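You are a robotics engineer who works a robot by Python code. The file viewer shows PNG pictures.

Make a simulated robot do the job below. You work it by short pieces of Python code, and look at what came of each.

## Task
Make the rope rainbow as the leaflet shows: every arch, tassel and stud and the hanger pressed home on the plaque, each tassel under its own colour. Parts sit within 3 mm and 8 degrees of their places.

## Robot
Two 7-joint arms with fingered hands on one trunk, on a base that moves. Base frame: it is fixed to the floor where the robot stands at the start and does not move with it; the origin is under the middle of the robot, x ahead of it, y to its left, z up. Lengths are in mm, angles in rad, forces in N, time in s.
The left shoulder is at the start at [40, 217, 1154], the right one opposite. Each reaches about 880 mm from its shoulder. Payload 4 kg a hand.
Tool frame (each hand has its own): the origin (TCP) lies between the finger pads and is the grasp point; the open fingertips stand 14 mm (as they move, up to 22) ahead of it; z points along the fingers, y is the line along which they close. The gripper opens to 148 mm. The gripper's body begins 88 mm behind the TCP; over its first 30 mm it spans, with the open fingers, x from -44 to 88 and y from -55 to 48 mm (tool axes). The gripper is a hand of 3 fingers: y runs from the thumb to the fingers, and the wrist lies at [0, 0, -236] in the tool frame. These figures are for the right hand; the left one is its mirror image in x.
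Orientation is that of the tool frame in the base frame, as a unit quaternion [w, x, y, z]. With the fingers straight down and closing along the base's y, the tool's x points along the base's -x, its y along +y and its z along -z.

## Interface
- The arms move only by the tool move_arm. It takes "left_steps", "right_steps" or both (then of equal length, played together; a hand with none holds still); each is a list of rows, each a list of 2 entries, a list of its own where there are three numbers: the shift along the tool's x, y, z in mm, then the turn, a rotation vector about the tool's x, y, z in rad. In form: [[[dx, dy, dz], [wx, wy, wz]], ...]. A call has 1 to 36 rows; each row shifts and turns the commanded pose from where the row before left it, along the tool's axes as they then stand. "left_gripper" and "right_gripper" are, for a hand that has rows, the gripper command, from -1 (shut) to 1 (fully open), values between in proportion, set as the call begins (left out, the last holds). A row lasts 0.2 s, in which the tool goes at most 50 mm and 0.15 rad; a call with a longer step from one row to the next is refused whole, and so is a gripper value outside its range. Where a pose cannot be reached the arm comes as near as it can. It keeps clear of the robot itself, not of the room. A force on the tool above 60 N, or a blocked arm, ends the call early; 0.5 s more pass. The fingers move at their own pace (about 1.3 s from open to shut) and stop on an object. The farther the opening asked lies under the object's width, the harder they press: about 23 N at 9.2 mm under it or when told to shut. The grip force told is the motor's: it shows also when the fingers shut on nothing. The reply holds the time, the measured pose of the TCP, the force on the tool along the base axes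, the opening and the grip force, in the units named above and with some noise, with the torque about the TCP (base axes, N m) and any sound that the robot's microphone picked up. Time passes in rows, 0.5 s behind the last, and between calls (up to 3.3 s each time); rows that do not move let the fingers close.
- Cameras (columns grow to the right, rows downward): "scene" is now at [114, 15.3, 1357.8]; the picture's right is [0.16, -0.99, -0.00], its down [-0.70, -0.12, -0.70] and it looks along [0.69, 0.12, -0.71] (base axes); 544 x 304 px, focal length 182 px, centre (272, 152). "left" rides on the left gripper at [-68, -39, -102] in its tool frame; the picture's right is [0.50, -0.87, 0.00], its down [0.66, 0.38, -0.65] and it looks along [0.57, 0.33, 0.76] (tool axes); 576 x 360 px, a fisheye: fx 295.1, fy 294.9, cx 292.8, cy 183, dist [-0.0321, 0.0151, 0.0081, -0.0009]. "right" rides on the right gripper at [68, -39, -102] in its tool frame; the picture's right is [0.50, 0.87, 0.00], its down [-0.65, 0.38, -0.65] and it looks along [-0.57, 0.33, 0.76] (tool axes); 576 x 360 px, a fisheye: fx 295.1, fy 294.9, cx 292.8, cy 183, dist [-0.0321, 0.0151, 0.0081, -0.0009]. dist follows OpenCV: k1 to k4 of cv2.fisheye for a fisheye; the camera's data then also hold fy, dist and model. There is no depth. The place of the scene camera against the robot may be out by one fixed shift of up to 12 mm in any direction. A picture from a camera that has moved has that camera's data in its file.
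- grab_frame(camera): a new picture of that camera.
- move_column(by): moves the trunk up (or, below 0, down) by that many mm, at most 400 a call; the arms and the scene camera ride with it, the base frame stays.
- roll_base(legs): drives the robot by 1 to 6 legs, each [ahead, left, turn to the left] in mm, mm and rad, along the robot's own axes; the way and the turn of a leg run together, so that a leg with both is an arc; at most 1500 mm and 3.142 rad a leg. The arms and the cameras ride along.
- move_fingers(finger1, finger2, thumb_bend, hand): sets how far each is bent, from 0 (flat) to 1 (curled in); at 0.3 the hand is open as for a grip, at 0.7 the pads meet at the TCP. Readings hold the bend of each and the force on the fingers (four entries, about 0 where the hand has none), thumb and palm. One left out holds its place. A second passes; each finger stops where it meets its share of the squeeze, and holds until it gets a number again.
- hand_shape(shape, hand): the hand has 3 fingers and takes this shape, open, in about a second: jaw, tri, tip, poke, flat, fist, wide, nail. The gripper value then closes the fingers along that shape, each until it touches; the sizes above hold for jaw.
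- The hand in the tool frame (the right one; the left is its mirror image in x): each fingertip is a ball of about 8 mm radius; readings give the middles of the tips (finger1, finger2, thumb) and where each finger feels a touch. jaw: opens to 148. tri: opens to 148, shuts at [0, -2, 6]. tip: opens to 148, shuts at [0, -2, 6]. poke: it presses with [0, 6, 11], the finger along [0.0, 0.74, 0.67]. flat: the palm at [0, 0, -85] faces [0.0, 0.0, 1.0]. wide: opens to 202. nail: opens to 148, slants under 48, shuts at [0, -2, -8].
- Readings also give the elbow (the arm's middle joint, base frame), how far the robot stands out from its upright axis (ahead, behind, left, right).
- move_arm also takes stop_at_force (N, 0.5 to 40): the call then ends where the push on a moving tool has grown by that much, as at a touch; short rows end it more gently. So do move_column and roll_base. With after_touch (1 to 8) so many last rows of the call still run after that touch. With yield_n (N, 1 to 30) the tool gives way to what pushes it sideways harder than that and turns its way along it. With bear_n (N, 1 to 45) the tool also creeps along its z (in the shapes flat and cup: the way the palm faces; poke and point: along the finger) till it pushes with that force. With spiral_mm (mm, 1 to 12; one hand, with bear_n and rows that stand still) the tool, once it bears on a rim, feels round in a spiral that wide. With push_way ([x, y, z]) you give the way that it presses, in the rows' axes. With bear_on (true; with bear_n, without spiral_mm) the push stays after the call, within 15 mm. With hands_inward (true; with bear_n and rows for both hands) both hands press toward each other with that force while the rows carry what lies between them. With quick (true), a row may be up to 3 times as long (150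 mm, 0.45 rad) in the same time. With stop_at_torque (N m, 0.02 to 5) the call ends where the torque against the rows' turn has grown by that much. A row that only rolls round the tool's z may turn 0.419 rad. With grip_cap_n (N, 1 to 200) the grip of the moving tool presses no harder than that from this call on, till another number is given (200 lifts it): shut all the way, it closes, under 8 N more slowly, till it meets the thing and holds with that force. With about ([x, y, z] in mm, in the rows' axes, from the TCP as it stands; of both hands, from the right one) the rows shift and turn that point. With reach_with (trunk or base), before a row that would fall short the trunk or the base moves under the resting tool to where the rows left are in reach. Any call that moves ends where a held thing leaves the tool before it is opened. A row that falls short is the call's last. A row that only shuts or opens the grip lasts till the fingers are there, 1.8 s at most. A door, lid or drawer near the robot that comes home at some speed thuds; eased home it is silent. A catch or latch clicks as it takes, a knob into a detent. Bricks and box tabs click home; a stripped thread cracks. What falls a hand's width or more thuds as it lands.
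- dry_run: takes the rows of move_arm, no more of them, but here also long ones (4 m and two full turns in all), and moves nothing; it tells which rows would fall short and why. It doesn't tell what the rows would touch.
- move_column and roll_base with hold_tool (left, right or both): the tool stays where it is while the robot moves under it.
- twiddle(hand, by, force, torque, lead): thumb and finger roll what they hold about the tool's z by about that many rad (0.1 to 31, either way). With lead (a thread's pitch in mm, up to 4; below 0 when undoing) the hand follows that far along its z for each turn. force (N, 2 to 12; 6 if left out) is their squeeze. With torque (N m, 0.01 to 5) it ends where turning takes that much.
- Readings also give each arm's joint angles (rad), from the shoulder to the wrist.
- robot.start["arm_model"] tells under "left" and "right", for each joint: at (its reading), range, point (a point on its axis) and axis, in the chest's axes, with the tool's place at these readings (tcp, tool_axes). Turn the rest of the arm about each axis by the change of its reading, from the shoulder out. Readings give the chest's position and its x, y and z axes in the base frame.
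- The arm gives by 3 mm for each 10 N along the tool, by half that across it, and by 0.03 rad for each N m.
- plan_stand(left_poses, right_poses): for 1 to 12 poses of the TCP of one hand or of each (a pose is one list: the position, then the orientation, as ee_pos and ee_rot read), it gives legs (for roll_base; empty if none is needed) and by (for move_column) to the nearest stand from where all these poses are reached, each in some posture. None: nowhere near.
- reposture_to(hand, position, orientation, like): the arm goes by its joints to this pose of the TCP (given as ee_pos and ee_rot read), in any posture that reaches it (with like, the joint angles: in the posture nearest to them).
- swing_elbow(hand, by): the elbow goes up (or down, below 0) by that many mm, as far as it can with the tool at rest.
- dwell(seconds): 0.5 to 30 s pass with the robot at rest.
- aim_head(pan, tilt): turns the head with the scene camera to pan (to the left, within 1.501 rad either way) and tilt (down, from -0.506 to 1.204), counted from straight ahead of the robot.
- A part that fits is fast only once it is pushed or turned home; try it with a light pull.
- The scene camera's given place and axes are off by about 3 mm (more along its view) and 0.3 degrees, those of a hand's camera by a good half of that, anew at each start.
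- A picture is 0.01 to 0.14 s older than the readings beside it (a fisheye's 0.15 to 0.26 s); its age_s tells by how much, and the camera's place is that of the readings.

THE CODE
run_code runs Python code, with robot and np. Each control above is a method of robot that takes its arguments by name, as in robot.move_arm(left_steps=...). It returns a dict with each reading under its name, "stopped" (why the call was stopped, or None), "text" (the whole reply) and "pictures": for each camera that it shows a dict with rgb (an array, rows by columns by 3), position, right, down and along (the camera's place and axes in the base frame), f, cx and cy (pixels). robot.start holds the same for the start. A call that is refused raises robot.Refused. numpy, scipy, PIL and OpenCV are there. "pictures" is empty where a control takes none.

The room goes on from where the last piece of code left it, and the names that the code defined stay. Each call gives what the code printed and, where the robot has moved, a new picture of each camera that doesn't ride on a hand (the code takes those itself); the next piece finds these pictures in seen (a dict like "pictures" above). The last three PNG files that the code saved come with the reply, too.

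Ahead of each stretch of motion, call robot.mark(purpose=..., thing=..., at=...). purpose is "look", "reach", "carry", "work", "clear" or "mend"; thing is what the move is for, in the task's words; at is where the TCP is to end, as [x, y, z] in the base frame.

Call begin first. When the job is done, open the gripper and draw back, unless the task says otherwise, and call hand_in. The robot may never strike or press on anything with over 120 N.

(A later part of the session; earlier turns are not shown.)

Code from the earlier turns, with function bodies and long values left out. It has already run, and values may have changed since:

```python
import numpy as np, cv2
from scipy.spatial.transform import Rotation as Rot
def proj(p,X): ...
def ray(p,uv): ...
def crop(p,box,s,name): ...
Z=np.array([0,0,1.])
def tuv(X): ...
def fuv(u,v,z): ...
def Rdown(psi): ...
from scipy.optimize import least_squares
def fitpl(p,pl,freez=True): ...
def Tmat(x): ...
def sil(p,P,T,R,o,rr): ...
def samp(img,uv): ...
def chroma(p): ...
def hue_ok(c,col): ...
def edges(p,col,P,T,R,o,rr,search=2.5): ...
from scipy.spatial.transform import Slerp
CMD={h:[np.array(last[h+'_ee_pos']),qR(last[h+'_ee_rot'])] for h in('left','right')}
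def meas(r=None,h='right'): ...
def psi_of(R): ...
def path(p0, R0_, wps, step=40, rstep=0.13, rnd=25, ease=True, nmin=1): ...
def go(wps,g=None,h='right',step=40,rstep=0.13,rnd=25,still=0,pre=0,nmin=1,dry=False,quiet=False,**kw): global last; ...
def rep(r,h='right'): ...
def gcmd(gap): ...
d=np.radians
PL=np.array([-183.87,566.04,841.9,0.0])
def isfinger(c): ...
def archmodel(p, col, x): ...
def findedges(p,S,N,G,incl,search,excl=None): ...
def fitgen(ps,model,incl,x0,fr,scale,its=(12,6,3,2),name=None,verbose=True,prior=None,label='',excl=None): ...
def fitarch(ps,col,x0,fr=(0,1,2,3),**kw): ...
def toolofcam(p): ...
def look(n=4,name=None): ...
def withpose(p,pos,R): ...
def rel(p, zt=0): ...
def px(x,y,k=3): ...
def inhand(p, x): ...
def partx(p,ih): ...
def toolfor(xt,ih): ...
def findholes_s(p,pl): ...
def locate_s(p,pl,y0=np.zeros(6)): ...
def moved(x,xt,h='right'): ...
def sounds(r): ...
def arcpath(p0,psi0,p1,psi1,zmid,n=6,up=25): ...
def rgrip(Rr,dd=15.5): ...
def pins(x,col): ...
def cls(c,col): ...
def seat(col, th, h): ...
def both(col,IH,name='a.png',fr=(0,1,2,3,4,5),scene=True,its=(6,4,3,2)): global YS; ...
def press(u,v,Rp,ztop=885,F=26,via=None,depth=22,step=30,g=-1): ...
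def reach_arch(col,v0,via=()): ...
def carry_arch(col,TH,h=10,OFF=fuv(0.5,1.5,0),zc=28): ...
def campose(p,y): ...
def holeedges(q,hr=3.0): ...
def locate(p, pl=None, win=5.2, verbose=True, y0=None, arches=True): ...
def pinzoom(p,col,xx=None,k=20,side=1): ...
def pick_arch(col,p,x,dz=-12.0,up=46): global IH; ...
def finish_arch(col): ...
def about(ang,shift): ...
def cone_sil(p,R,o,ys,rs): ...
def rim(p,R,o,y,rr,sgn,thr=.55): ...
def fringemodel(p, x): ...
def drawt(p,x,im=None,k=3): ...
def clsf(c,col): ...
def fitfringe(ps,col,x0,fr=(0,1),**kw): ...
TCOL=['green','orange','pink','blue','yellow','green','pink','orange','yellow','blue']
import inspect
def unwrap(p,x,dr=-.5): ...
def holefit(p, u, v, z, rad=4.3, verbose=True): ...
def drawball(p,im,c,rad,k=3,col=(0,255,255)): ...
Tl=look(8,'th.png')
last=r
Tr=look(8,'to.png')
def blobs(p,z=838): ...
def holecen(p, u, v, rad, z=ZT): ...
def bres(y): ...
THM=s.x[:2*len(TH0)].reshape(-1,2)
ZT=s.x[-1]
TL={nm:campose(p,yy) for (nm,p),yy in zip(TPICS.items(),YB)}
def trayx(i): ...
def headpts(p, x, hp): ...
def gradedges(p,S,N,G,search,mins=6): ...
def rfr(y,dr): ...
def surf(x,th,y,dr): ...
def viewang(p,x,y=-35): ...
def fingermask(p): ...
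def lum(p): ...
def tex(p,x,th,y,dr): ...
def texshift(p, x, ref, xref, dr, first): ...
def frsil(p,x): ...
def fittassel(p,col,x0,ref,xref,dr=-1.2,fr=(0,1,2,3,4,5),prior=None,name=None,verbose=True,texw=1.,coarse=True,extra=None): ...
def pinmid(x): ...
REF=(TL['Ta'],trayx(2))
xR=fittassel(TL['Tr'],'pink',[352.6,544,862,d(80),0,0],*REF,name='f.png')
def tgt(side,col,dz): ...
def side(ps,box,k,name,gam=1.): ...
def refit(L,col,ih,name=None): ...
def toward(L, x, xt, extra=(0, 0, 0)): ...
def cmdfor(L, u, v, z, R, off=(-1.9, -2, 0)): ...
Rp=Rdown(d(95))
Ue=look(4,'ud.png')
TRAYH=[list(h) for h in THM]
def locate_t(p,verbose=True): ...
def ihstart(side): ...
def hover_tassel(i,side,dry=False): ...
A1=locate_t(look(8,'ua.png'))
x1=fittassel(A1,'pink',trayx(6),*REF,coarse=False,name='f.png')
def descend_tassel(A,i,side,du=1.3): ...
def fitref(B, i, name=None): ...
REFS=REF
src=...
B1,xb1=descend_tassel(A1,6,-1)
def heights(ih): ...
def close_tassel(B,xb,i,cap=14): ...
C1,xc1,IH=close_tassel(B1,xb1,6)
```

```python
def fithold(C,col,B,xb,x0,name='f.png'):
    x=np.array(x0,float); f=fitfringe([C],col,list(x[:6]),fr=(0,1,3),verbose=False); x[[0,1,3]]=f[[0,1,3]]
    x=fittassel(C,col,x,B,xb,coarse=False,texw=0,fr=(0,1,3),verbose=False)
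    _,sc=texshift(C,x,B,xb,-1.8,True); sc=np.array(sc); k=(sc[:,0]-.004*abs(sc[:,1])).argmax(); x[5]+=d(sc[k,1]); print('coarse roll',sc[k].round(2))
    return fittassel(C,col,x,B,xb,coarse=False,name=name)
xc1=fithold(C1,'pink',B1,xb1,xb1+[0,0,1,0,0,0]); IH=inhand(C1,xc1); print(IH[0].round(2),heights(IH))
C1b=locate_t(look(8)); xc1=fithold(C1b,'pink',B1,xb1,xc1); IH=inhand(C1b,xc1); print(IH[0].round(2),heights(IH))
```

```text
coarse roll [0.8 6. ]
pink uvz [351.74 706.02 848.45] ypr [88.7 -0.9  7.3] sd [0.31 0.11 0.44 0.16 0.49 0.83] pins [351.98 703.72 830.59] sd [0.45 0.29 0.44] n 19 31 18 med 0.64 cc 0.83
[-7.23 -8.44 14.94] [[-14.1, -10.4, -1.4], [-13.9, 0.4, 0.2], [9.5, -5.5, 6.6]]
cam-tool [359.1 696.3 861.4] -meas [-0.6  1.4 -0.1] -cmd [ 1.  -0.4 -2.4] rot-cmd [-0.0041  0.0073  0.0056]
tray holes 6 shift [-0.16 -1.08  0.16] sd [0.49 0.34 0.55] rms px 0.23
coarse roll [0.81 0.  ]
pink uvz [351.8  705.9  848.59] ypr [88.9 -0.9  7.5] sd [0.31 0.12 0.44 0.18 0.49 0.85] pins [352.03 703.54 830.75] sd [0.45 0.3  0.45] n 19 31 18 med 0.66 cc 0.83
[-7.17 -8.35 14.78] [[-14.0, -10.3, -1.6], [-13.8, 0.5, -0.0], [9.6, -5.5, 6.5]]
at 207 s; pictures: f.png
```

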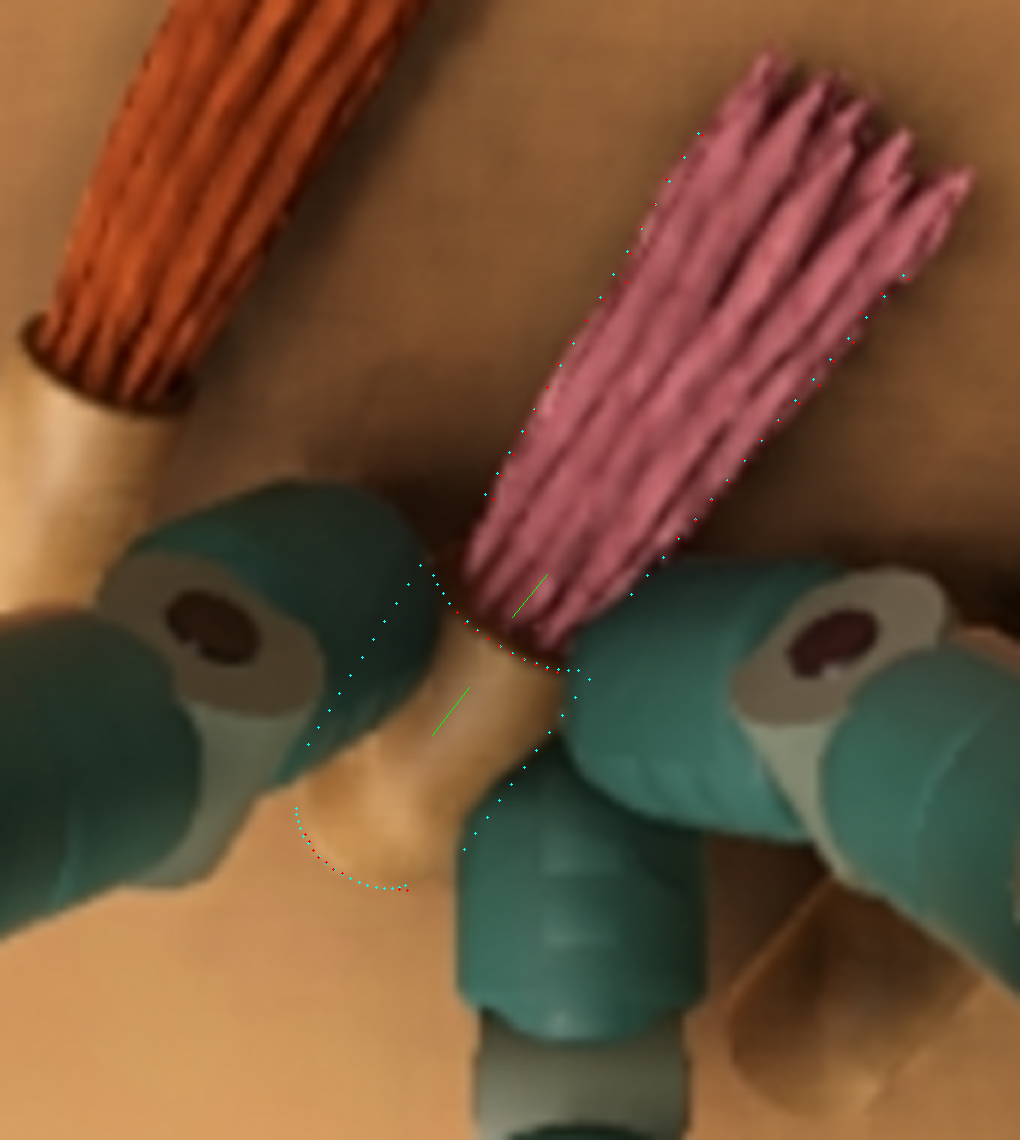

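```python
def lift_tassel(B,xb,ih,i,side):
    col=TCOL[i]; c,Rc=CMD['right']
    robot.mark(purpose='carry',thing=col+' tassel',at=toolfor(tgt(side,col,4),ih)[0].tolist())
    r=go([(c+Z*15,Rc)],step=4.5,stop_at_force=5,still=2); print(r.get('right_touch'))
    if r['stopped']: CMD['right'][1]=Rc
    D=locate_t(look(8)); x=fithold(D,col,B,xb,partx(D,ih)); ih=inhand(D,x); print('in hand',ih[0].round(2),'tips',heights(ih)); return D,x,ih
D1,xd1,IH=lift_tassel(B1,xb1,IH,6,-1)
Pt,Rt=toolfor(tgt(-1,'pink',20),IH); print(tuv(Pt),np.degrees(psi_of(Rt)),tuv(Rt[:,2]))
```

```text
t=208.4 stop=None uvz=[359.9 696.  875.1] cmd=[358.2 696.8 878.8] psi=180.04 zax=[-0.001  0.177 -0.984] F=[-0.5  0.2 -0.5] M=[-0.01 -0.03 -0.01] gap=10.4 grip=14.5 ff=[14.4, 0.1, 0.0, 0.0, 12.2, 0.0] tips=[[4.9, 5.6, 5.8], [-6.5, 4.2, 6.5], [0.3, -20.6, 5.4]] ["right joints allow a turn about the tool's z of: [2.793, -3.142]"]
[[3.7, 2.2, 7.5], None, [-0.4, -15.0, 9.7]]
cam-tool [358.8 694.9 875.7] -meas [-1.1 -1.1  0.6] -cmd [ 0.6 -1.9 -3.2] rot-cmd [-0.0064  0.0066  0.0036]
tray holes 6 shift [0.13 0.23 0.71] sd [0.38 0.32 0.43] rms px 0.15
coarse roll [ 0.75 -1.5 ]
pink uvz [351.45 705.89 863.64] ypr [87.8  0.1  8.3] sd [0.29 0.09 0.39 0.15 0.53 0.81] pins [351.33 703.29 845.83] sd [0.44 0.29 0.4 ] n 16 32 17 med 0.49 cc 0.81
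in hand [-7.42 -8.42 14.46] tips [[-14.9, -11.0, -2.3], [-13.8, 0.4, -2.5], [9.7, -5.4, 6.4]]
[-226.15368976  529.18308626  880.96915032] 92.31110773481845 [ 0.31776977  0.00815666 -0.94813282]
at 208 s; pictures: scene, f.png
```

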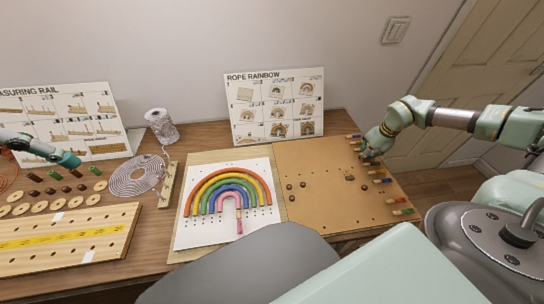

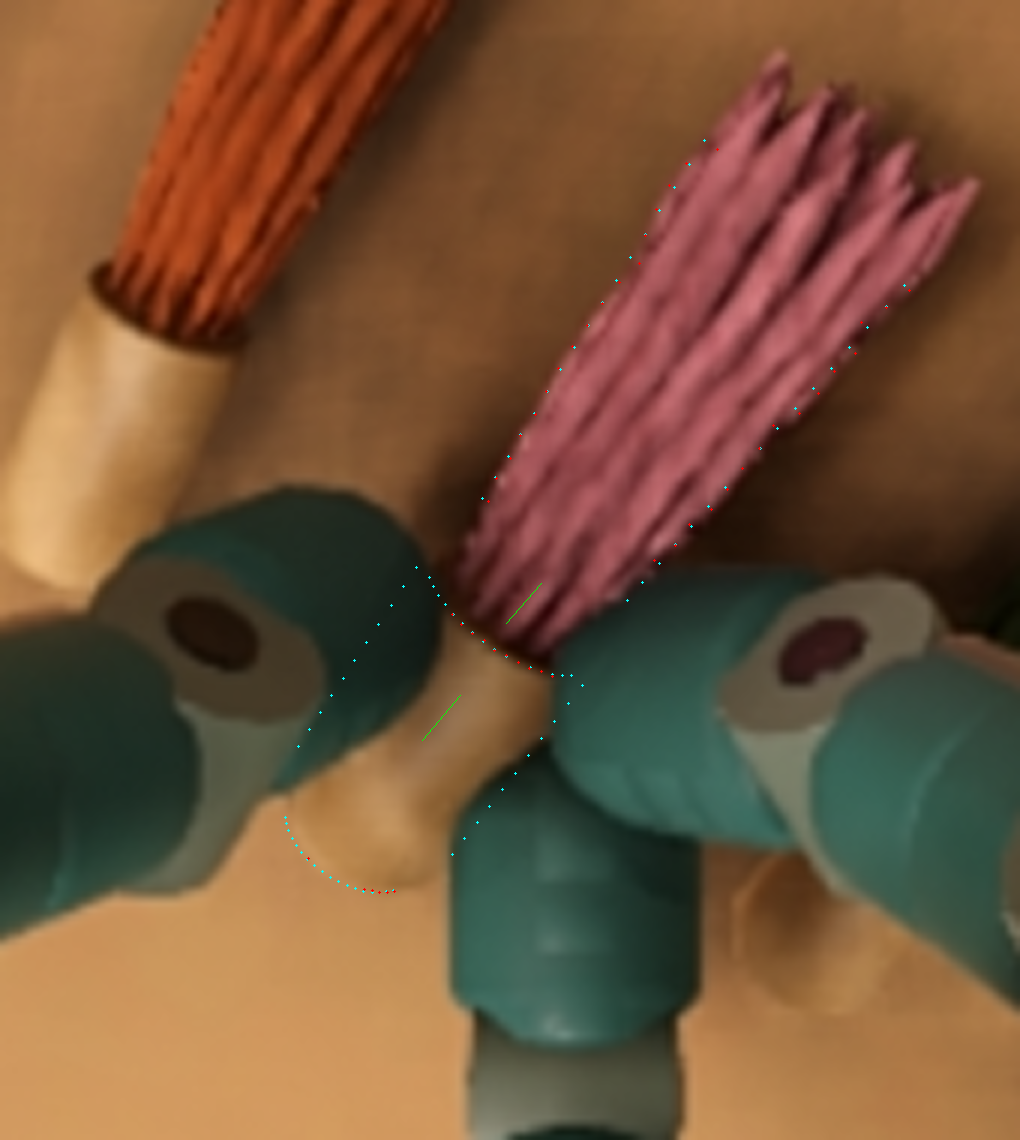

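```python
def tooldir(p,px):
    tp,Rt=toolofcam(p); dr=ray(p,np.array([px],float))[0]; return Rt.T@(p['position']-tp),Rt.T@dr
def onplane(p,px,n,c):
    o,dr=tooldir(p,px); return o+dr*(c-o@n)/(dr@n)
off=np.array([-1.9,1.2,6])
nx=np.array([1.,0,0]); e1=np.array([.866,.5,0]); n1=np.array([.5,-.866,0])
for nm,p,pts in (('open',B1,[(662,398),(432,460),(1126,360),(1300,468)]),('held',Tr,[(697,412),(468,470),(998,430),(1170,515)])):
    for k,px in enumerate(pts):
        px=np.array(px)/3-.33
        if k<2: X=onplane(p,px,nx,off@nx+(8.5,10.5)[k])-off; print(nm,'thumb joint',k,'r',round(-X[1],1),'z',round(X[2],1))
        else: X=onplane(p,px,n1,off@n1+(8.5,10.5)[k-2])-off; print(nm,'finger1 joint',k-2,'r',round(X@e1,1),'z',round(X[2],1))
```

```text
open thumb joint 0 r 36.0 z -14.8
open thumb joint 1 r 55.7 z -44.0
open finger1 joint 0 r 41.7 z -9.7
open finger1 joint 1 r 53.2 z -43.7
held thumb joint 0 r 31.2 z -14.4
held thumb joint 1 r 52.0 z -43.2
held finger1 joint 0 r 22.8 z -12.4
held finger1 joint 1 r 39.3 z -42.5
at 208 s; pictures: none, as the robot has not moved
```

```python
def carry_tassel(side,col,ih,dz=18,dry=False):
    Pt,Rt=toolfor(tgt(side,col,dz),ih); c,Rc=CMD['right']; cq=tuv(c); vm=max(600,(cq[1]+540)/2+15)
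    sl=Slerp([0,1],Rot.from_matrix([Rc,Rt])); Ri=lambda f:sl(f).as_matrix(); q=tuv(Pt)
    W=[(c+Z*22+fuv(-4,0,0),Rc),(fuv(250,(vm*1.2+cq[1]*.8)/2+8,915),Ri(.2)),(fuv(100,vm,918),Ri(.48))]
    if q[0]<-120: W+=[(fuv(-70,(vm+540)/2-5,912),Ri(.8))]
    W+=[(Pt+Z*14+fuv(.5,-2,0),Rt),(Pt+fuv(.5,-1.5,1),Rt)]
    if dry: return go(W,dry=True)
    r=go(W,step=40,rnd=25,still=3)
    L=locate(look(8)); x=refit(L,col,ih,'f.png'); return L,x,inhand(L,x)
def refit(L,col,ih,name=None):
    x0=partx(L,ih); x=fittassel(L,col,x0,*REF,name=name,coarse=False,texw=0,fr=(0,1,3))
    print('  change',(x-x0)[:3].round(2),np.degrees(x[3]-x0[3]).round(2)); return x
carry_tassel(-1,'pink',IH,dry=True)
La,xA,IH2=carry_tassel(-1,'pink',IH); print('target',tuv(pinmid(tgt(-1,'pink',10))))
side([D1,La],(300,30,370,100),13,'c1.png'); crop(La,(0,0,576,360),3,'ua.png')
```

```text
18 every row is in reach
right fingertips at the last pose, as now bent (base frame): [[426.0, 375.0, 872.0], [437.0, 378.0, 872.0], [439.0, 355.0, 880.0]]
t=213.6 stop=None uvz=[-224.1  525.6  878.7] cmd=[-225.7  527.7  880. ] psi=92.55 zax=[ 0.321  0.003 -0.947] F=[0.2 0.6 0.2] M=[0.04 0.02 0.01] gap=10.5 grip=14.4 ff=[0.1, 0.0, 0.0, 0.0, 12.2, 0.0] tips=[[5.0, 3.8, 6.4], [-6.5, 4.2, 6.5], [0.2, -20.2, 5.1]] ["right joints allow a turn about the tool's z of: [0.524, -5.934]"]
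cam-tool [-225.3  528.6  879.1] -meas [-1.1  2.9  0.4] -cmd [ 0.4  0.9 -0.9] rot-cmd [-0.0063 -0.0021  0.0021]
locate holes 11 arch pts [91, 135, 182, 223, 228] shift [-1.82 -0.61  0.69] rot [0.0008 0.0067 0.0002] sd [0.13 0.24 0.14] med px 0.08
pink uvz [-215.88  535.89  868.68] ypr [ 0.3 -0.3  0.3] sd [0.09 0.07 0.   0.17 0.   0.  ] pins [-215.97  535.79  850.68] sd [0.09 0.07 0.  ] n 26 31 0 med 0.55 cc None
  change [-0.28  0.03  0.  ] 0.21
target [-213.87  537.04  841.9 ]
at 214 s; pictures: scene, f.png, c1.png, ua.png
```

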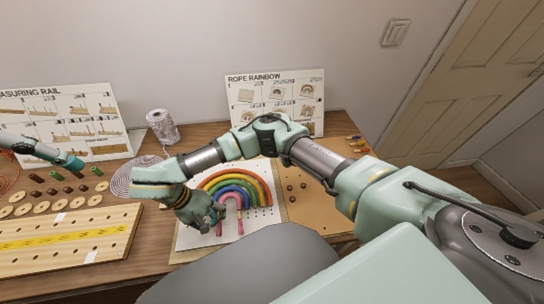

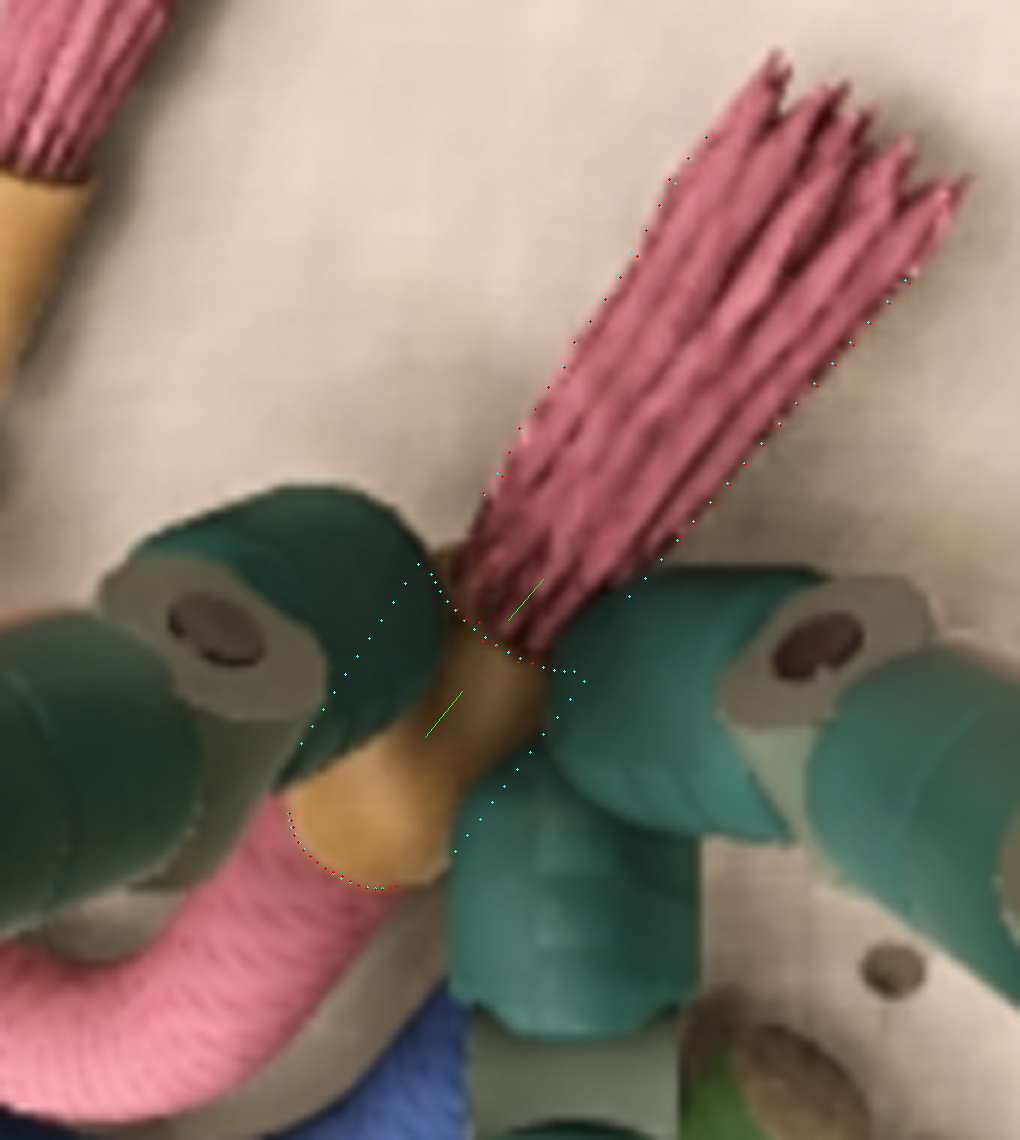

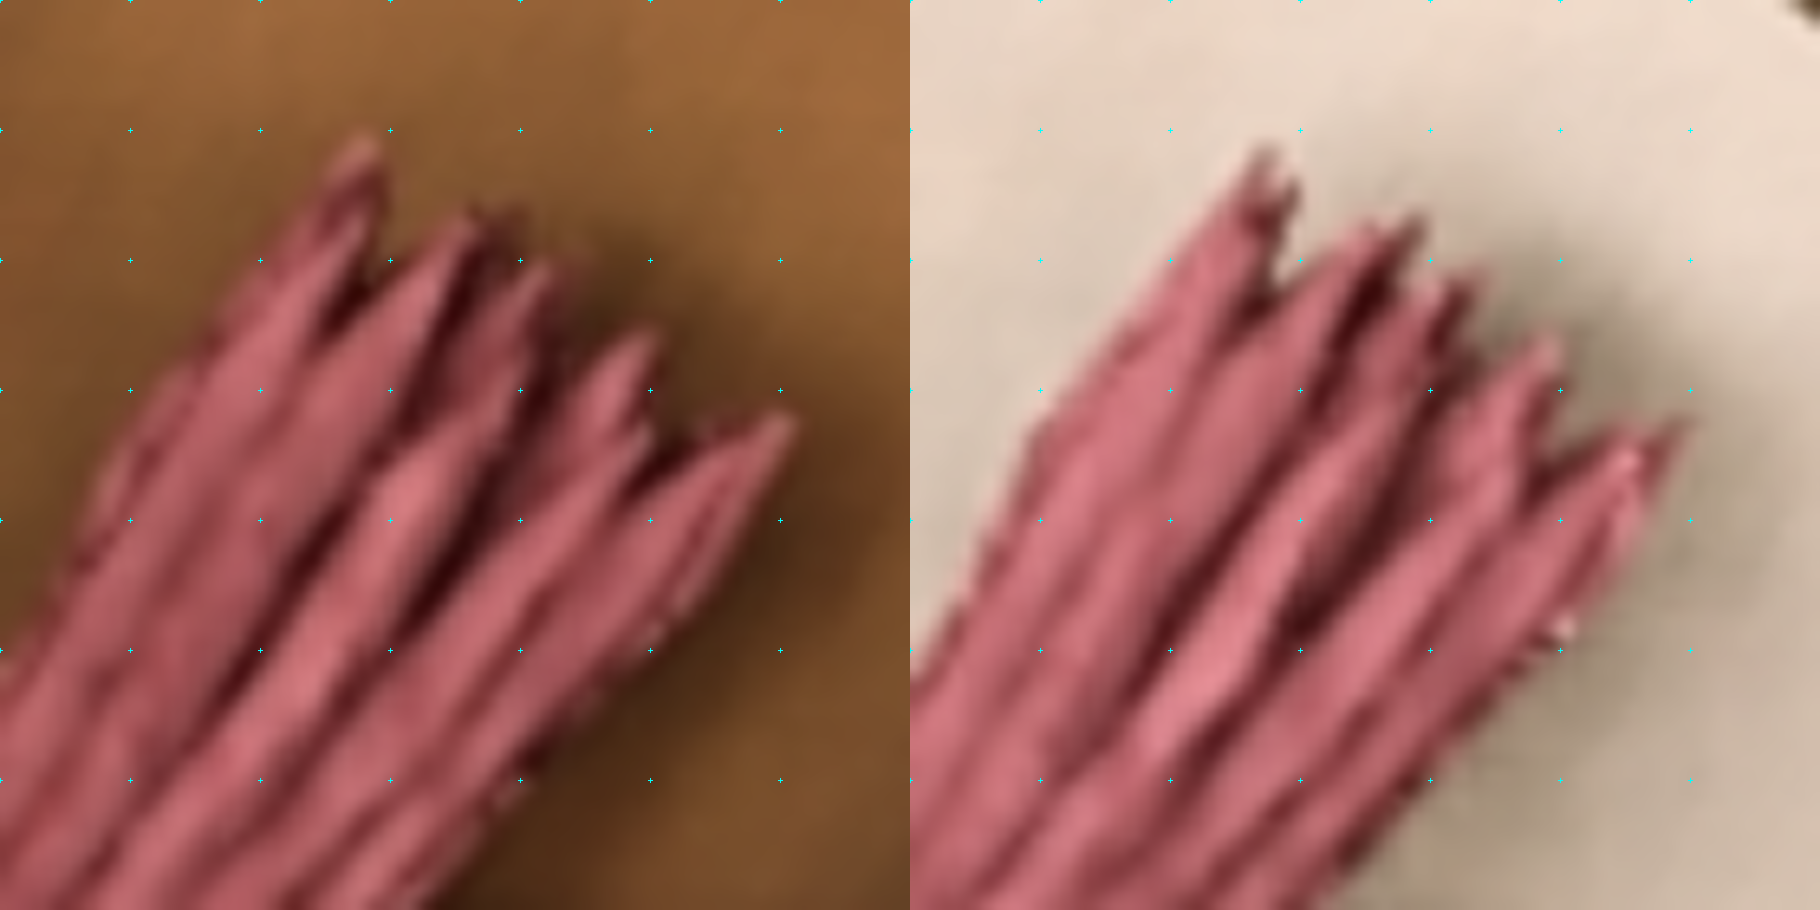

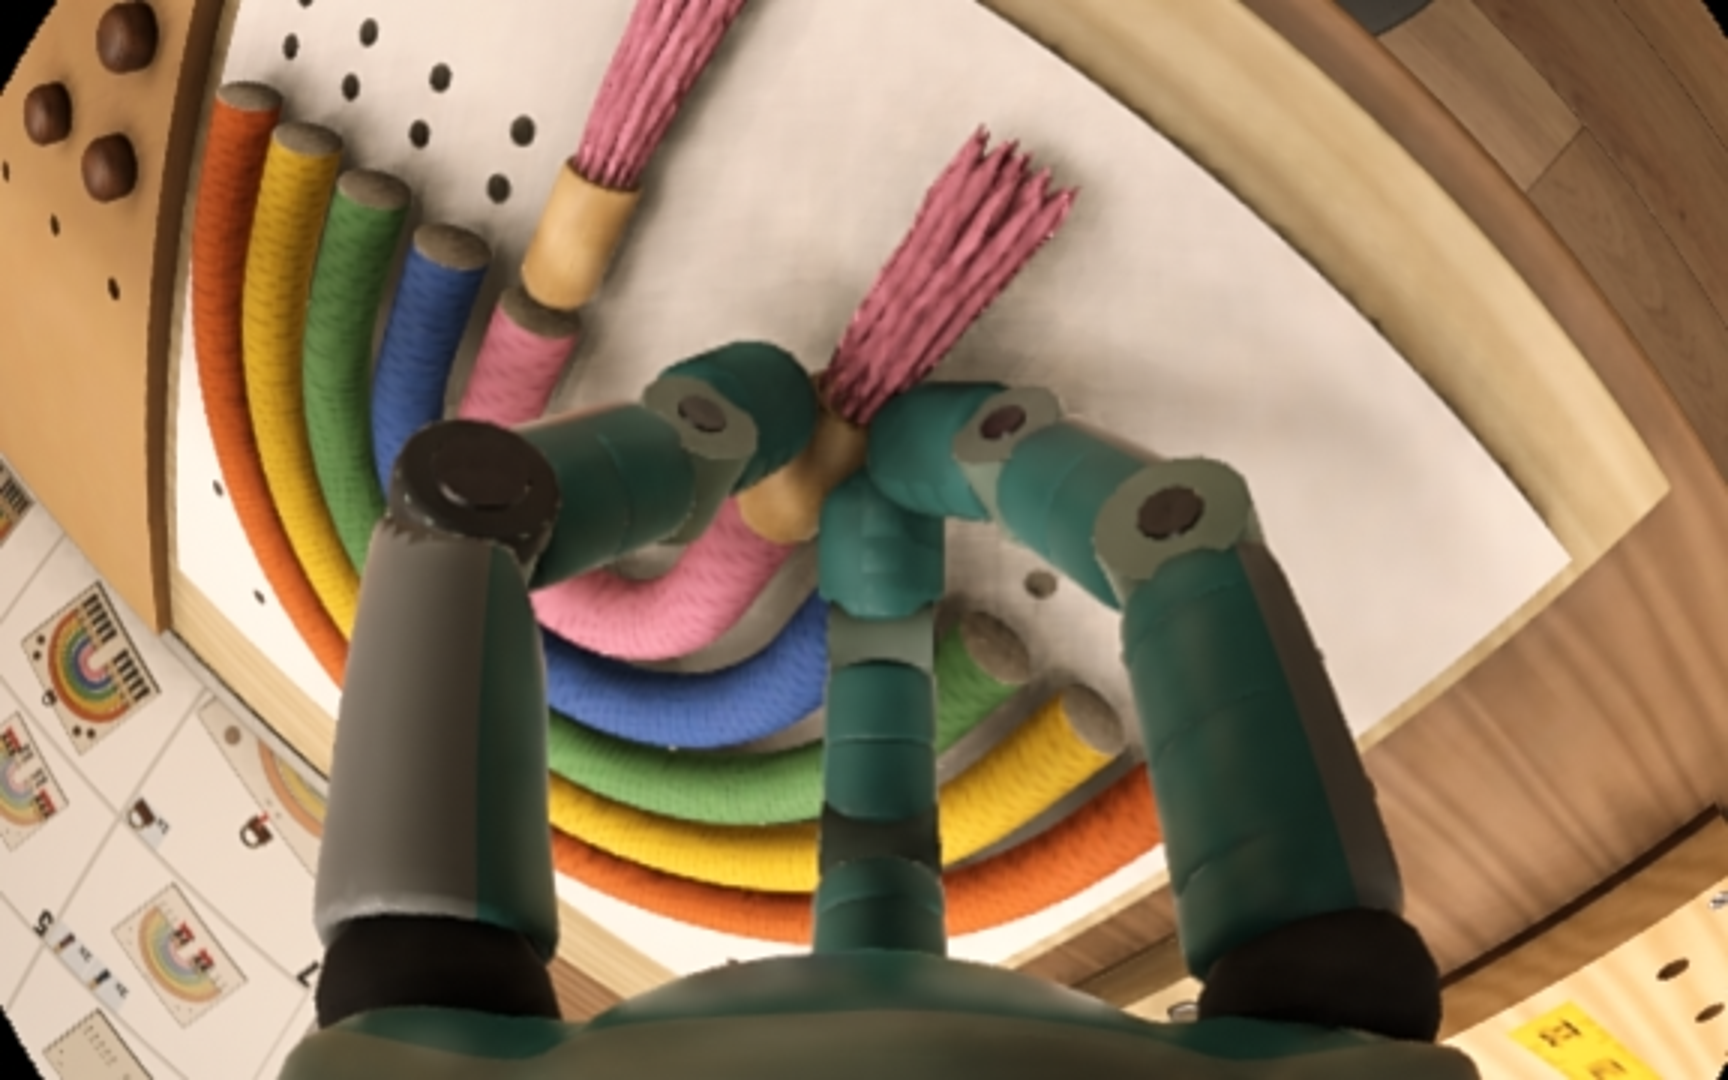

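```python
def near_tassel(L,x,ih,side,col,du=-1.3):
    P,R=toward(L,x,tgt(side,col,12.6),(du,0,0))
    r=go([(P+Z*2,R),(P,R)],step=4,rnd=2,stop_at_force=3,still=2)
    if r['stopped']: CMD['right'][1]=R
    L=locate(look(8)); x=refit(L,col,ih); print('  off',(tuv(pinmid(x)-pinmid(tgt(side,col,10)))).round(2)); return L,x,inhand(L,x)
def insert_tassel(L,x,ih,side,col,depth=6,F=3):
    P,R=toward(L,x,tgt(side,col,max(x[2]-PL[2]-8-.2,11.2))); P2,_=toward(L,x,tgt(side,col,10-depth))
    r=go([(P,R),(P-Z*1.2,R),(P2,R)],step=1.6,rnd=0.5,stop_at_force=F,still=2)
    if r['stopped']: CMD['right'][1]=R
    L=locate(look(8)); x=refit(L,col,ih,'f.png'); print('  off',(tuv(pinmid(x)-pinmid(tgt(side,col,10)))).round(2)); return L,x,inhand(L,x)
Lb,xB,IH2=near_tassel(La,xA,IH2,-1,'pink')
Lc,xC,IH2=insert_tassel(Lb,xB,IH2,-1,'pink')
```

```text
t=214.8 stop=None uvz=[-223.5  526.6  873.2] cmd=[-225.   528.8  873.7] psi=91.87 zax=[ 0.322  0.009 -0.947] F=[-0.8 -1.4  0.2] M=[-0.   -0.01  0.01] gap=10.5 grip=13.5 ff=[0.0, 0.1, 0.0, 0.0, 12.2, 0.0] tips=[[5.0, 3.8, 6.4], [-6.5, 4.2, 6.5], [0.2, -20.2, 5.1]] ["right joints allow a turn about the tool's z of: [0.524, -5.934]"]
cam-tool [-223.6  528.3  872.2] -meas [-0.1  1.7 -1. ] -cmd [ 1.5 -0.5 -1.5] rot-cmd [-0.002  -0.0006 -0.0013]
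locate holes 10 arch pts [104, 128, 177, 210, 216] shift [-1.2   0.2   1.33] rot [-0.0019  0.0016  0.0013] sd [0.13 0.23 0.14] med px 0.07
pink uvz [-212.81  536.1   862.39] ypr [-0.3  0.1 -0.2] sd [0.09 0.07 0.   0.16 0.   0.  ] pins [-212.75  536.13  844.39] sd [0.09 0.07 0.  ] n 27 31 0 med 0.41 cc None
  change [ 0.15 -0.03  0.  ] -0.17
  off [ 1.12 -0.91  2.49]
t=216.4 stop=stopped in row 5 (right hand): the force on the tool changed by as much as was asked; the commanded pose now lies on the row's line, as far along as the tool got uvz=[-224.8  528.2  872.5] cmd=[-224.8  528.2  872.5] psi=92.33 zax=[ 0.316  0.011 -0.949] F=[ 0.6 -0.5  0.6] M=[-0.03 -0.03 -0.04] gap=10.5 grip=13.8 ff=[0.0, 0.0, 0.0, 0.0, 13.8, 0.0] tips=[[5.0, 3.8, 6.4], [-6.5, 4.2, 6.5], [0.2, -20.2, 5.1]] ["right joints allow a turn about the tool's z of: [0.524, -5.934]", "stopped in row 5 (right hand): the force on the tool changed by as much as was asked; the commanded pose now lies on the row's line, as far along as the tool got"]
cam-tool [-224.   528.5  870.5] -meas [ 0.8  0.2 -2. ] -cmd [ 0.8  0.2 -2. ] rot-cmd [-0.0005 -0.0002  0.0021]
locate holes 9 arch pts [97, 134, 179, 211, 215] shift [-1.22  1.08  1.76] rot [-0.0012  0.0029  0.0008] sd [0.13 0.24 0.14] med px 0.07
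pink uvz [-213.53  537.62  861.15] ypr [0.2 0.1 0.1] sd [0.1  0.08 0.   0.18 0.   0.  ] pins [-213.56  537.67  843.15] sd [0.1  0.08 0.  ] n 25 30 0 med 0.5 cc None
  change [-0.06  0.27  0.  ] 0.03
  off [0.31 0.63 1.25]
at 216 s; pictures: scene, f.png
```

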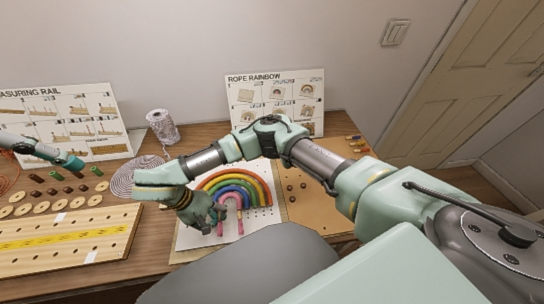

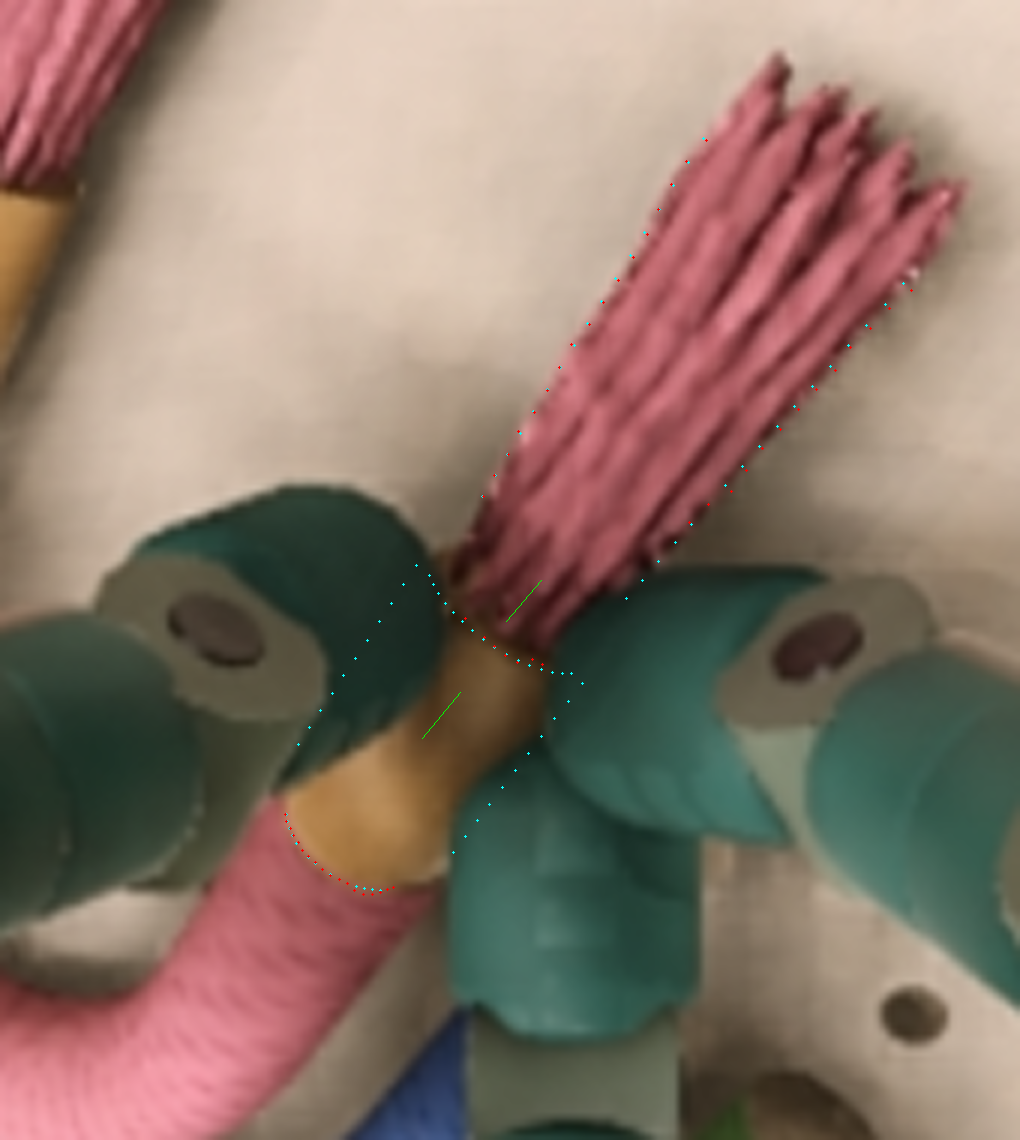

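```python
def retry(L,ih,side,col,du,dv,dz=-7,F=3):
    c,R=CMD['right']; P=c+fuv(du,dv,.3)
    r=go([(P,R),(P-Z*1,R),(P+Z*dz,R)],step=1.4,rnd=.3,stop_at_force=F,still=2)
    if r['stopped']: CMD['right'][1]=R
    L=locate(look(8)); x=refit(L,col,ih,'f.png'); print('  off',(tuv(pinmid(x)-pinmid(tgt(side,col,10)))).round(2)); return L,x,inhand(L,x)
Lc,xC,IH2=retry(Lc,IH2,-1,'pink',-.3,-1.0)
```

```text
t=217.9 stop=stopped in row 5 (right hand): the force on the tool changed by as much as was asked; the commanded pose now lies on the row's line, as far along as the tool got uvz=[-224.9  527.6  872.4] cmd=[-224.9  527.6  872.4] psi=92.43 zax=[ 0.318  0.013 -0.948] F=[-0.1 -0.1  1.5] M=[0.   0.   0.02] gap=10.5 grip=13.9 ff=[0.0, 0.0, 0.1, 0.1, 14.2, 0.0] tips=[[5.0, 3.8, 6.4], [-6.5, 4.2, 6.5], [0.2, -20.2, 5.1]] ["right joints allow a turn about the tool's z of: [0.524, -5.934]", "stopped in row 5 (right hand): the force on the tool changed by as much as was asked; the commanded pose now lies on the row's line, as far along as the tool got"]
cam-tool [-223.6  527.5  871.9] -meas [ 1.3 -0.2 -0.5] -cmd [ 1.3 -0.2 -0.5] rot-cmd [0.     0.0001 0.0015]
locate holes 10 arch pts [104, 134, 177, 212, 212] shift [-1.92  1.36  0.47] rot [-0.0016  0.0025  0.0018] sd [0.13 0.23 0.14] med px 0.07
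pink uvz [-213.81  537.08  861.16] ypr [0.1 0.1 0.1] sd [0.1  0.08 0.   0.17 0.   0.  ] pins [-213.84  537.13  843.16] sd [0.1  0.08 0.  ] n 23 31 0 med 0.63 cc None
  change [0.05 0.26 0.  ] -0.08
  off [0.03 0.09 1.26]
at 218 s; pictures: scene, f.png
```

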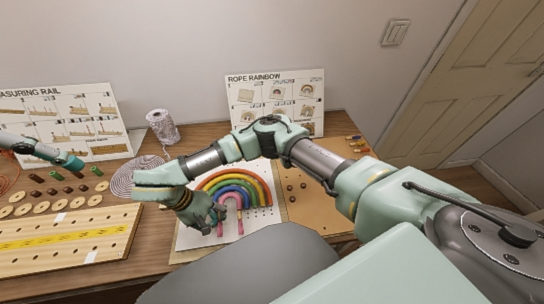

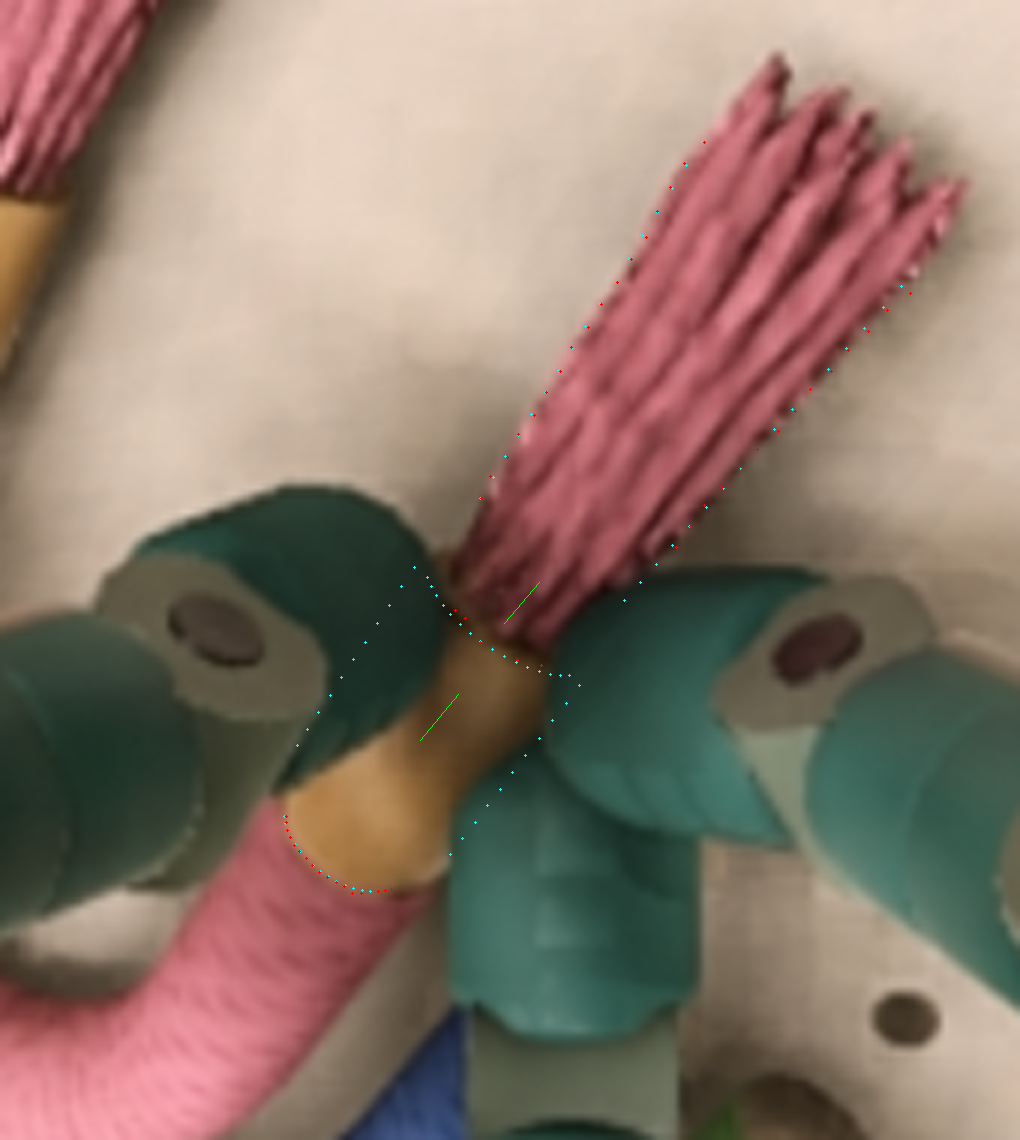

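```python
src=open('ft.py').read().replace("'pink' if ref is REF[0] else col","refcol or ('pink' if ref is REF[0] else col)").replace("extra=None):","extra=None,refcol=None):")
open('ft.py','w').write(src); exec(compile(src,'ft.py','exec'))
print('views: B1',np.degrees(viewang(B1,xb1)).round(1),'D1',np.degrees(viewang(D1,xd1)).round(1),'Tr',np.degrees(viewang(TL['Tr'],xR)).round(1))
tests=[('Ta',TL['Ta'],2),('T0b',TL['T0b'],2),('A1',A1,6),('Ta',TL['Ta'],3),('Tp',TL['Tp'],3),('To',TL['To'],3),('Tn',TL['Tn'],3),('Tl',locate_t(Tl,False),3),('Tr',TL['Tr'],3),('A1',A1,7),('B1',B1,7),('D1',D1,7)]
for nm,p,i in tests:
    x0=trayx(i); x=fittassel(p,TCOL[i],x0,B1,xb1,coarse=False,verbose=False,refcol='pink'); R,o=Tmat(x0)
    print(nm,TCOL[i],'view',np.degrees(viewang(p,x0)).round(1),'dpos(lat,along,up)',(R.T@(Tmat(x)[1]-o)).round(2),'ypr',np.degrees(x[3:]-x0[3:]).round(1),'pins',(R.T@(pinmid(x)-pinmid(x0))).round(2))
```

```text
views: B1 5.8 D1 -2.4 Tr 16.8
Ta pink view 14.4 dpos(lat,along,up) [-0.18  0.34 -0.54] ypr [-0.1  0.5  3.4] pins [-1.26  0.49 -0.51]
T0b pink view 12.5 dpos(lat,along,up) [-0.1   0.52 -0.91] ypr [ -0.2  -0.  -32.4] pins [9.55 0.48 1.9 ]
A1 pink view 5.1 dpos(lat,along,up) [ 0.25 -0.28  0.74] ypr [ 0.1 -0.4 -0.2] pins [ 0.31 -0.42  0.74]
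Ta blue view -5.1 dpos(lat,along,up) [-0.18 -0.37 -0.92] ypr [ 0.5 -3.3  0.2] pins [-0.25 -1.39 -0.89]
Tp blue view -2.7 dpos(lat,along,up) [-0.45  1.76 -2.64] ypr [1.6 0.6 9.7] pins [-3.49  1.87 -2.38]
To blue view -3.0 dpos(lat,along,up) [ 0.33  2.52 -6.06] ypr [ 0.4 -2.6  1.6] pins [-0.18  1.7  -6.03]
Tn blue view 1.2 dpos(lat,along,up) [-0.19  0.18 -0.48] ypr [0.4 0.3 0.7] pins [-0.42  0.27 -0.47]
Tl blue view -6.9 dpos(lat,along,up) [-0.15 -0.35  0.37] ypr [-0.1 -0.4  5.1] pins [-1.77 -0.48  0.44]
Tr blue view -2.7 dpos(lat,along,up) [-0.63 -0.19  0.05] ypr [ 1.2  0.4 -0.1] pins [-0.62 -0.06  0.05]
A1 orange view -10.9 dpos(lat,along,up) [-2.18 -3.47  7.5 ] ypr [  1.2   1.3 -30.2] pins [ 6.87 -2.92  9.96]
B1 orange view -12.7 dpos(lat,along,up) [ 0.69 -0.04 -2.19] ypr [-1.6 -6.3  6.6] pins [-1.43 -1.93 -1.96]
D1 orange view -11.3 dpos(lat,along,up) [-0.34 -1.26  2.18] ypr [-0.4 -1.8  4. ] pins [-1.61 -1.81  2.23]
at 218 s; pictures: none, as the robot has not moved
```

```python
def spiral(ih,side,col,n=4,w=3):
    R=CMD['right'][1]
    r=go([tuple(CMD['right'])],still=2,bear_n=n,spiral_mm=w,push_way=(R.T@-Z).tolist()); CMD['right'][1]=R
    L=locate(look(8)); x=refit(L,col,ih,'f.png'); print('  off',(tuv(pinmid(x)-pinmid(tgt(side,col,10)))).round(2)); return L,x,inhand(L,x)
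Lc,xC,IH2=spiral(IH2,-1,'pink')
```

```text
t=230.8 stop=stopped in row 3 (right hand): it sank and bears again, or is held from two sides; the commanded pose is now the measured one uvz=[-224.7  525.1  864.2] cmd=[-224.7  525.1  864.2] psi=92.73 zax=[ 0.325  0.021 -0.946] F=[1.  1.9 2.5] M=[-0.02 -0.06  0.05] gap=10.6 grip=13.7 ff=[0.0, 1.4, 0.0, 0.0, 15.0, 0.0] tips=[[4.1, 4.0, 4.3], [-6.5, 4.2, 6.5], [0.2, -20.2, 5.1]] ["right joints allow a turn about the tool's z of: [0.524, -6.109]", 'the right tool went since the first touch: [-1.7, -0.6, -8.4]', 'heard: snap', 'stopped in row 3 (right hand): it sank and bears again, or is held from two sides; the commanded pose is now the measured one']
cam-tool [-225.9  526.6  863.6] -meas [-1.2  1.5 -0.6] -cmd [-1.2  1.5 -0.6] rot-cmd [ 0.009  -0.0039  0.0132]
locate holes 11 arch pts [99, 137, 172, 195, 184] shift [-0.28  0.24  0.18] rot [-0.0017 -0.0004  0.0005] sd [0.12 0.21 0.13] med px 0.07
pink uvz [-213.85  534.81  852.79] ypr [ 0.2  0.6 -0.3] sd [0.09 0.08 0.   0.16 0.   0.  ] pins [-213.75  535.02  834.79] sd [0.09 0.08 0.  ] n 23 18 0 med 0.2 cc None
  change [ 0.24 -0.48  0.  ] -0.55
  off [ 0.12 -2.02 -7.11]
at 231 s; pictures: scene, f.png
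```

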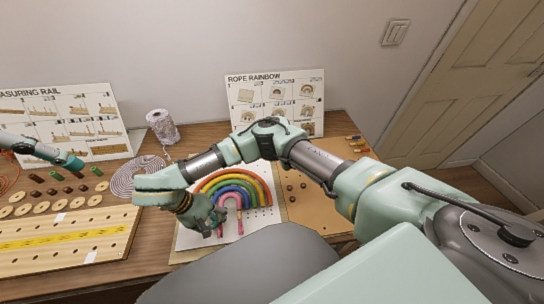

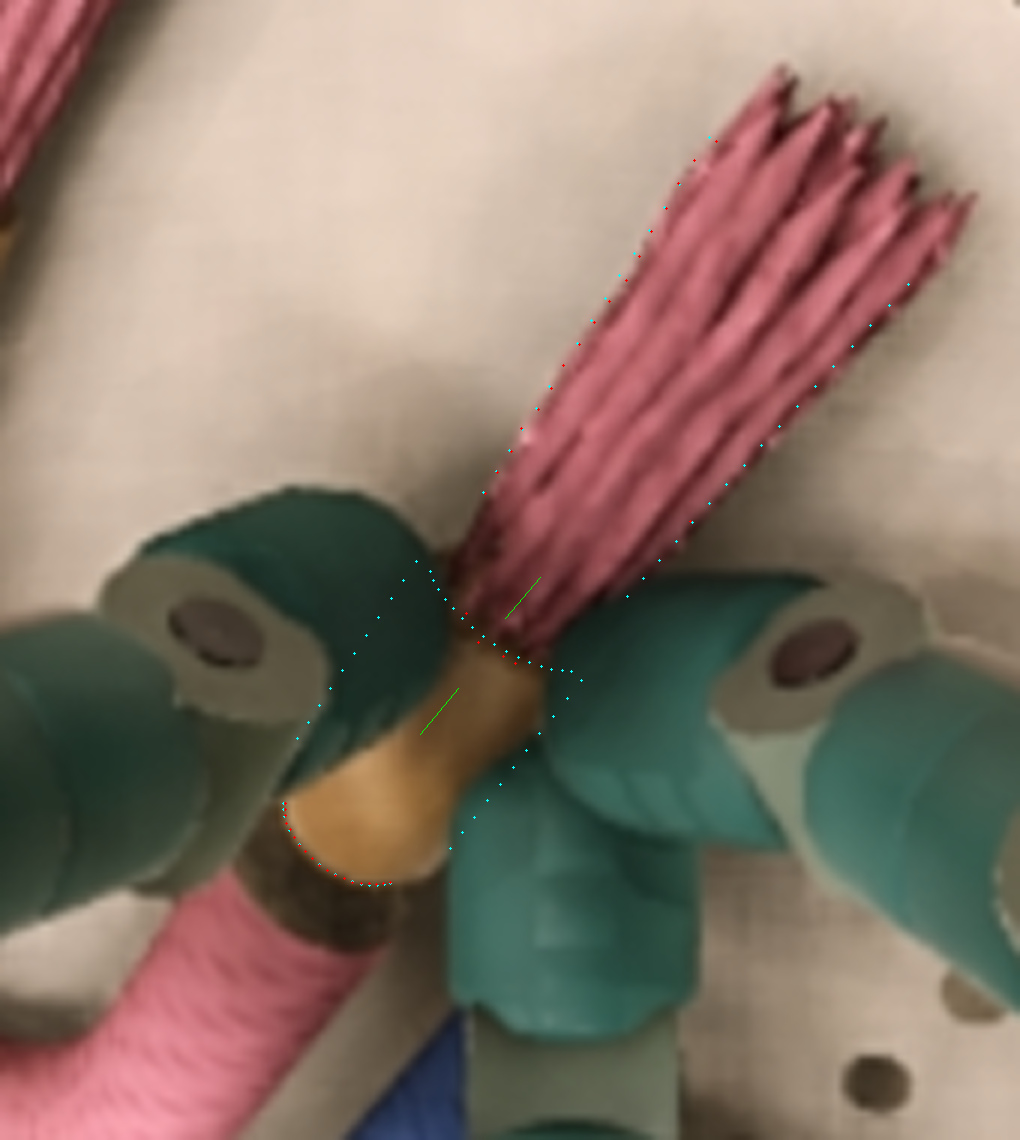

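```python
LC_left=Lc
def let_go(side,col,up=20,thumb=.605,fing=.68):
    global last
    c,Rc=CMD['right']; robot.mark(purpose='clear',thing=col+' tassel',at=(c+Z*up).tolist())
    r=robot.move_fingers(finger1=fing,finger2=fing,thumb_bend=thumb,hand='right'); last=r; rep(r)
let_go(-1,'pink')
Le=locate(look(8,'ua.png'))
for nm,L,sd in (('right in Ue',locate(Ue,verbose=False),1),('right in La',La,1),('left held',Lc,-1),('left free',Le,-1)):
    print(nm,tgt(sd,'pink',0)[:3]); fittassel(L,'pink',tgt(sd,'pink',0),*REF,coarse=False,texw=0,fr=(0,1,3),name='f.png')
```

```text
t=232.1 stop=None uvz=[-226.   523.6  861.9] cmd=[-224.7  525.1  864.2] psi=92.96 zax=[ 0.319  0.022 -0.947] F=[-1.7 -3.   1.8] M=[ 0.03 -0.02  0.09] gap=18.6 grip=2.0 ff=[0.0, 3.7, 0.0, 0.1, 0.0, 0.1] tips=[[9.6, 4.7, 5.1], [-9.2, 6.2, 5.8], [0.0, -27.5, 6.2]] ['heard: pop']
cam-tool [-226.6  523.4  863.3] -meas [-0.6 -0.3  1.4] -cmd [-1.9 -1.7 -0.9] rot-cmd [ 0.0093 -0.0027  0.0156]
locate holes 11 arch pts [98, 127, 165, 186, 181] shift [-0.37  1.64  0.69] rot [-0.0028  0.001  -0.0008] sd [0.12 0.2  0.13] med px 0.08
right in Ue [-153.87  537.04  849.9 ]
pink uvz [-153.86  536.91  849.9 ] ypr [2.6 0.  0. ] sd [0.14 0.1  0.   0.24 0.   0.  ] pins [-153.86  536.91  831.9 ] sd [0.14 0.1  0.  ] n 16 28 0 med 0.89 cc None
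right in La [-153.87  537.04  849.9 ]
pink uvz [-153.77  537.17  849.9 ] ypr [1.5 0.  0. ] sd [0.08 0.06 0.   0.22 0.   0.  ] pins [-153.77  537.17  831.9 ] sd [0.08 0.06 0.  ] n 50 28 0 med 0.5 cc None
left held [-213.87  537.04  849.9 ]
pink uvz [-213.7   537.19  849.9 ] ypr [0.2 0.  0. ] sd [0.09 0.08 0.   0.16 0.   0.  ] pins [-213.7   537.19  831.9 ] sd [0.09 0.08 0.  ] n 26 17 0 med 0.24 cc None
left free [-213.87  537.04  849.9 ]
pink uvz [-213.66  537.1   849.9 ] ypr [0.2 0.  0. ] sd [0.09 0.06 0.   0.16 0.   0.  ] pins [-213.66  537.1   831.9 ] sd [0.09 0.06 0.  ] n 40 17 0 med 0.51 cc None
at 232 s; pictures: scene, ua.png, f.png
```

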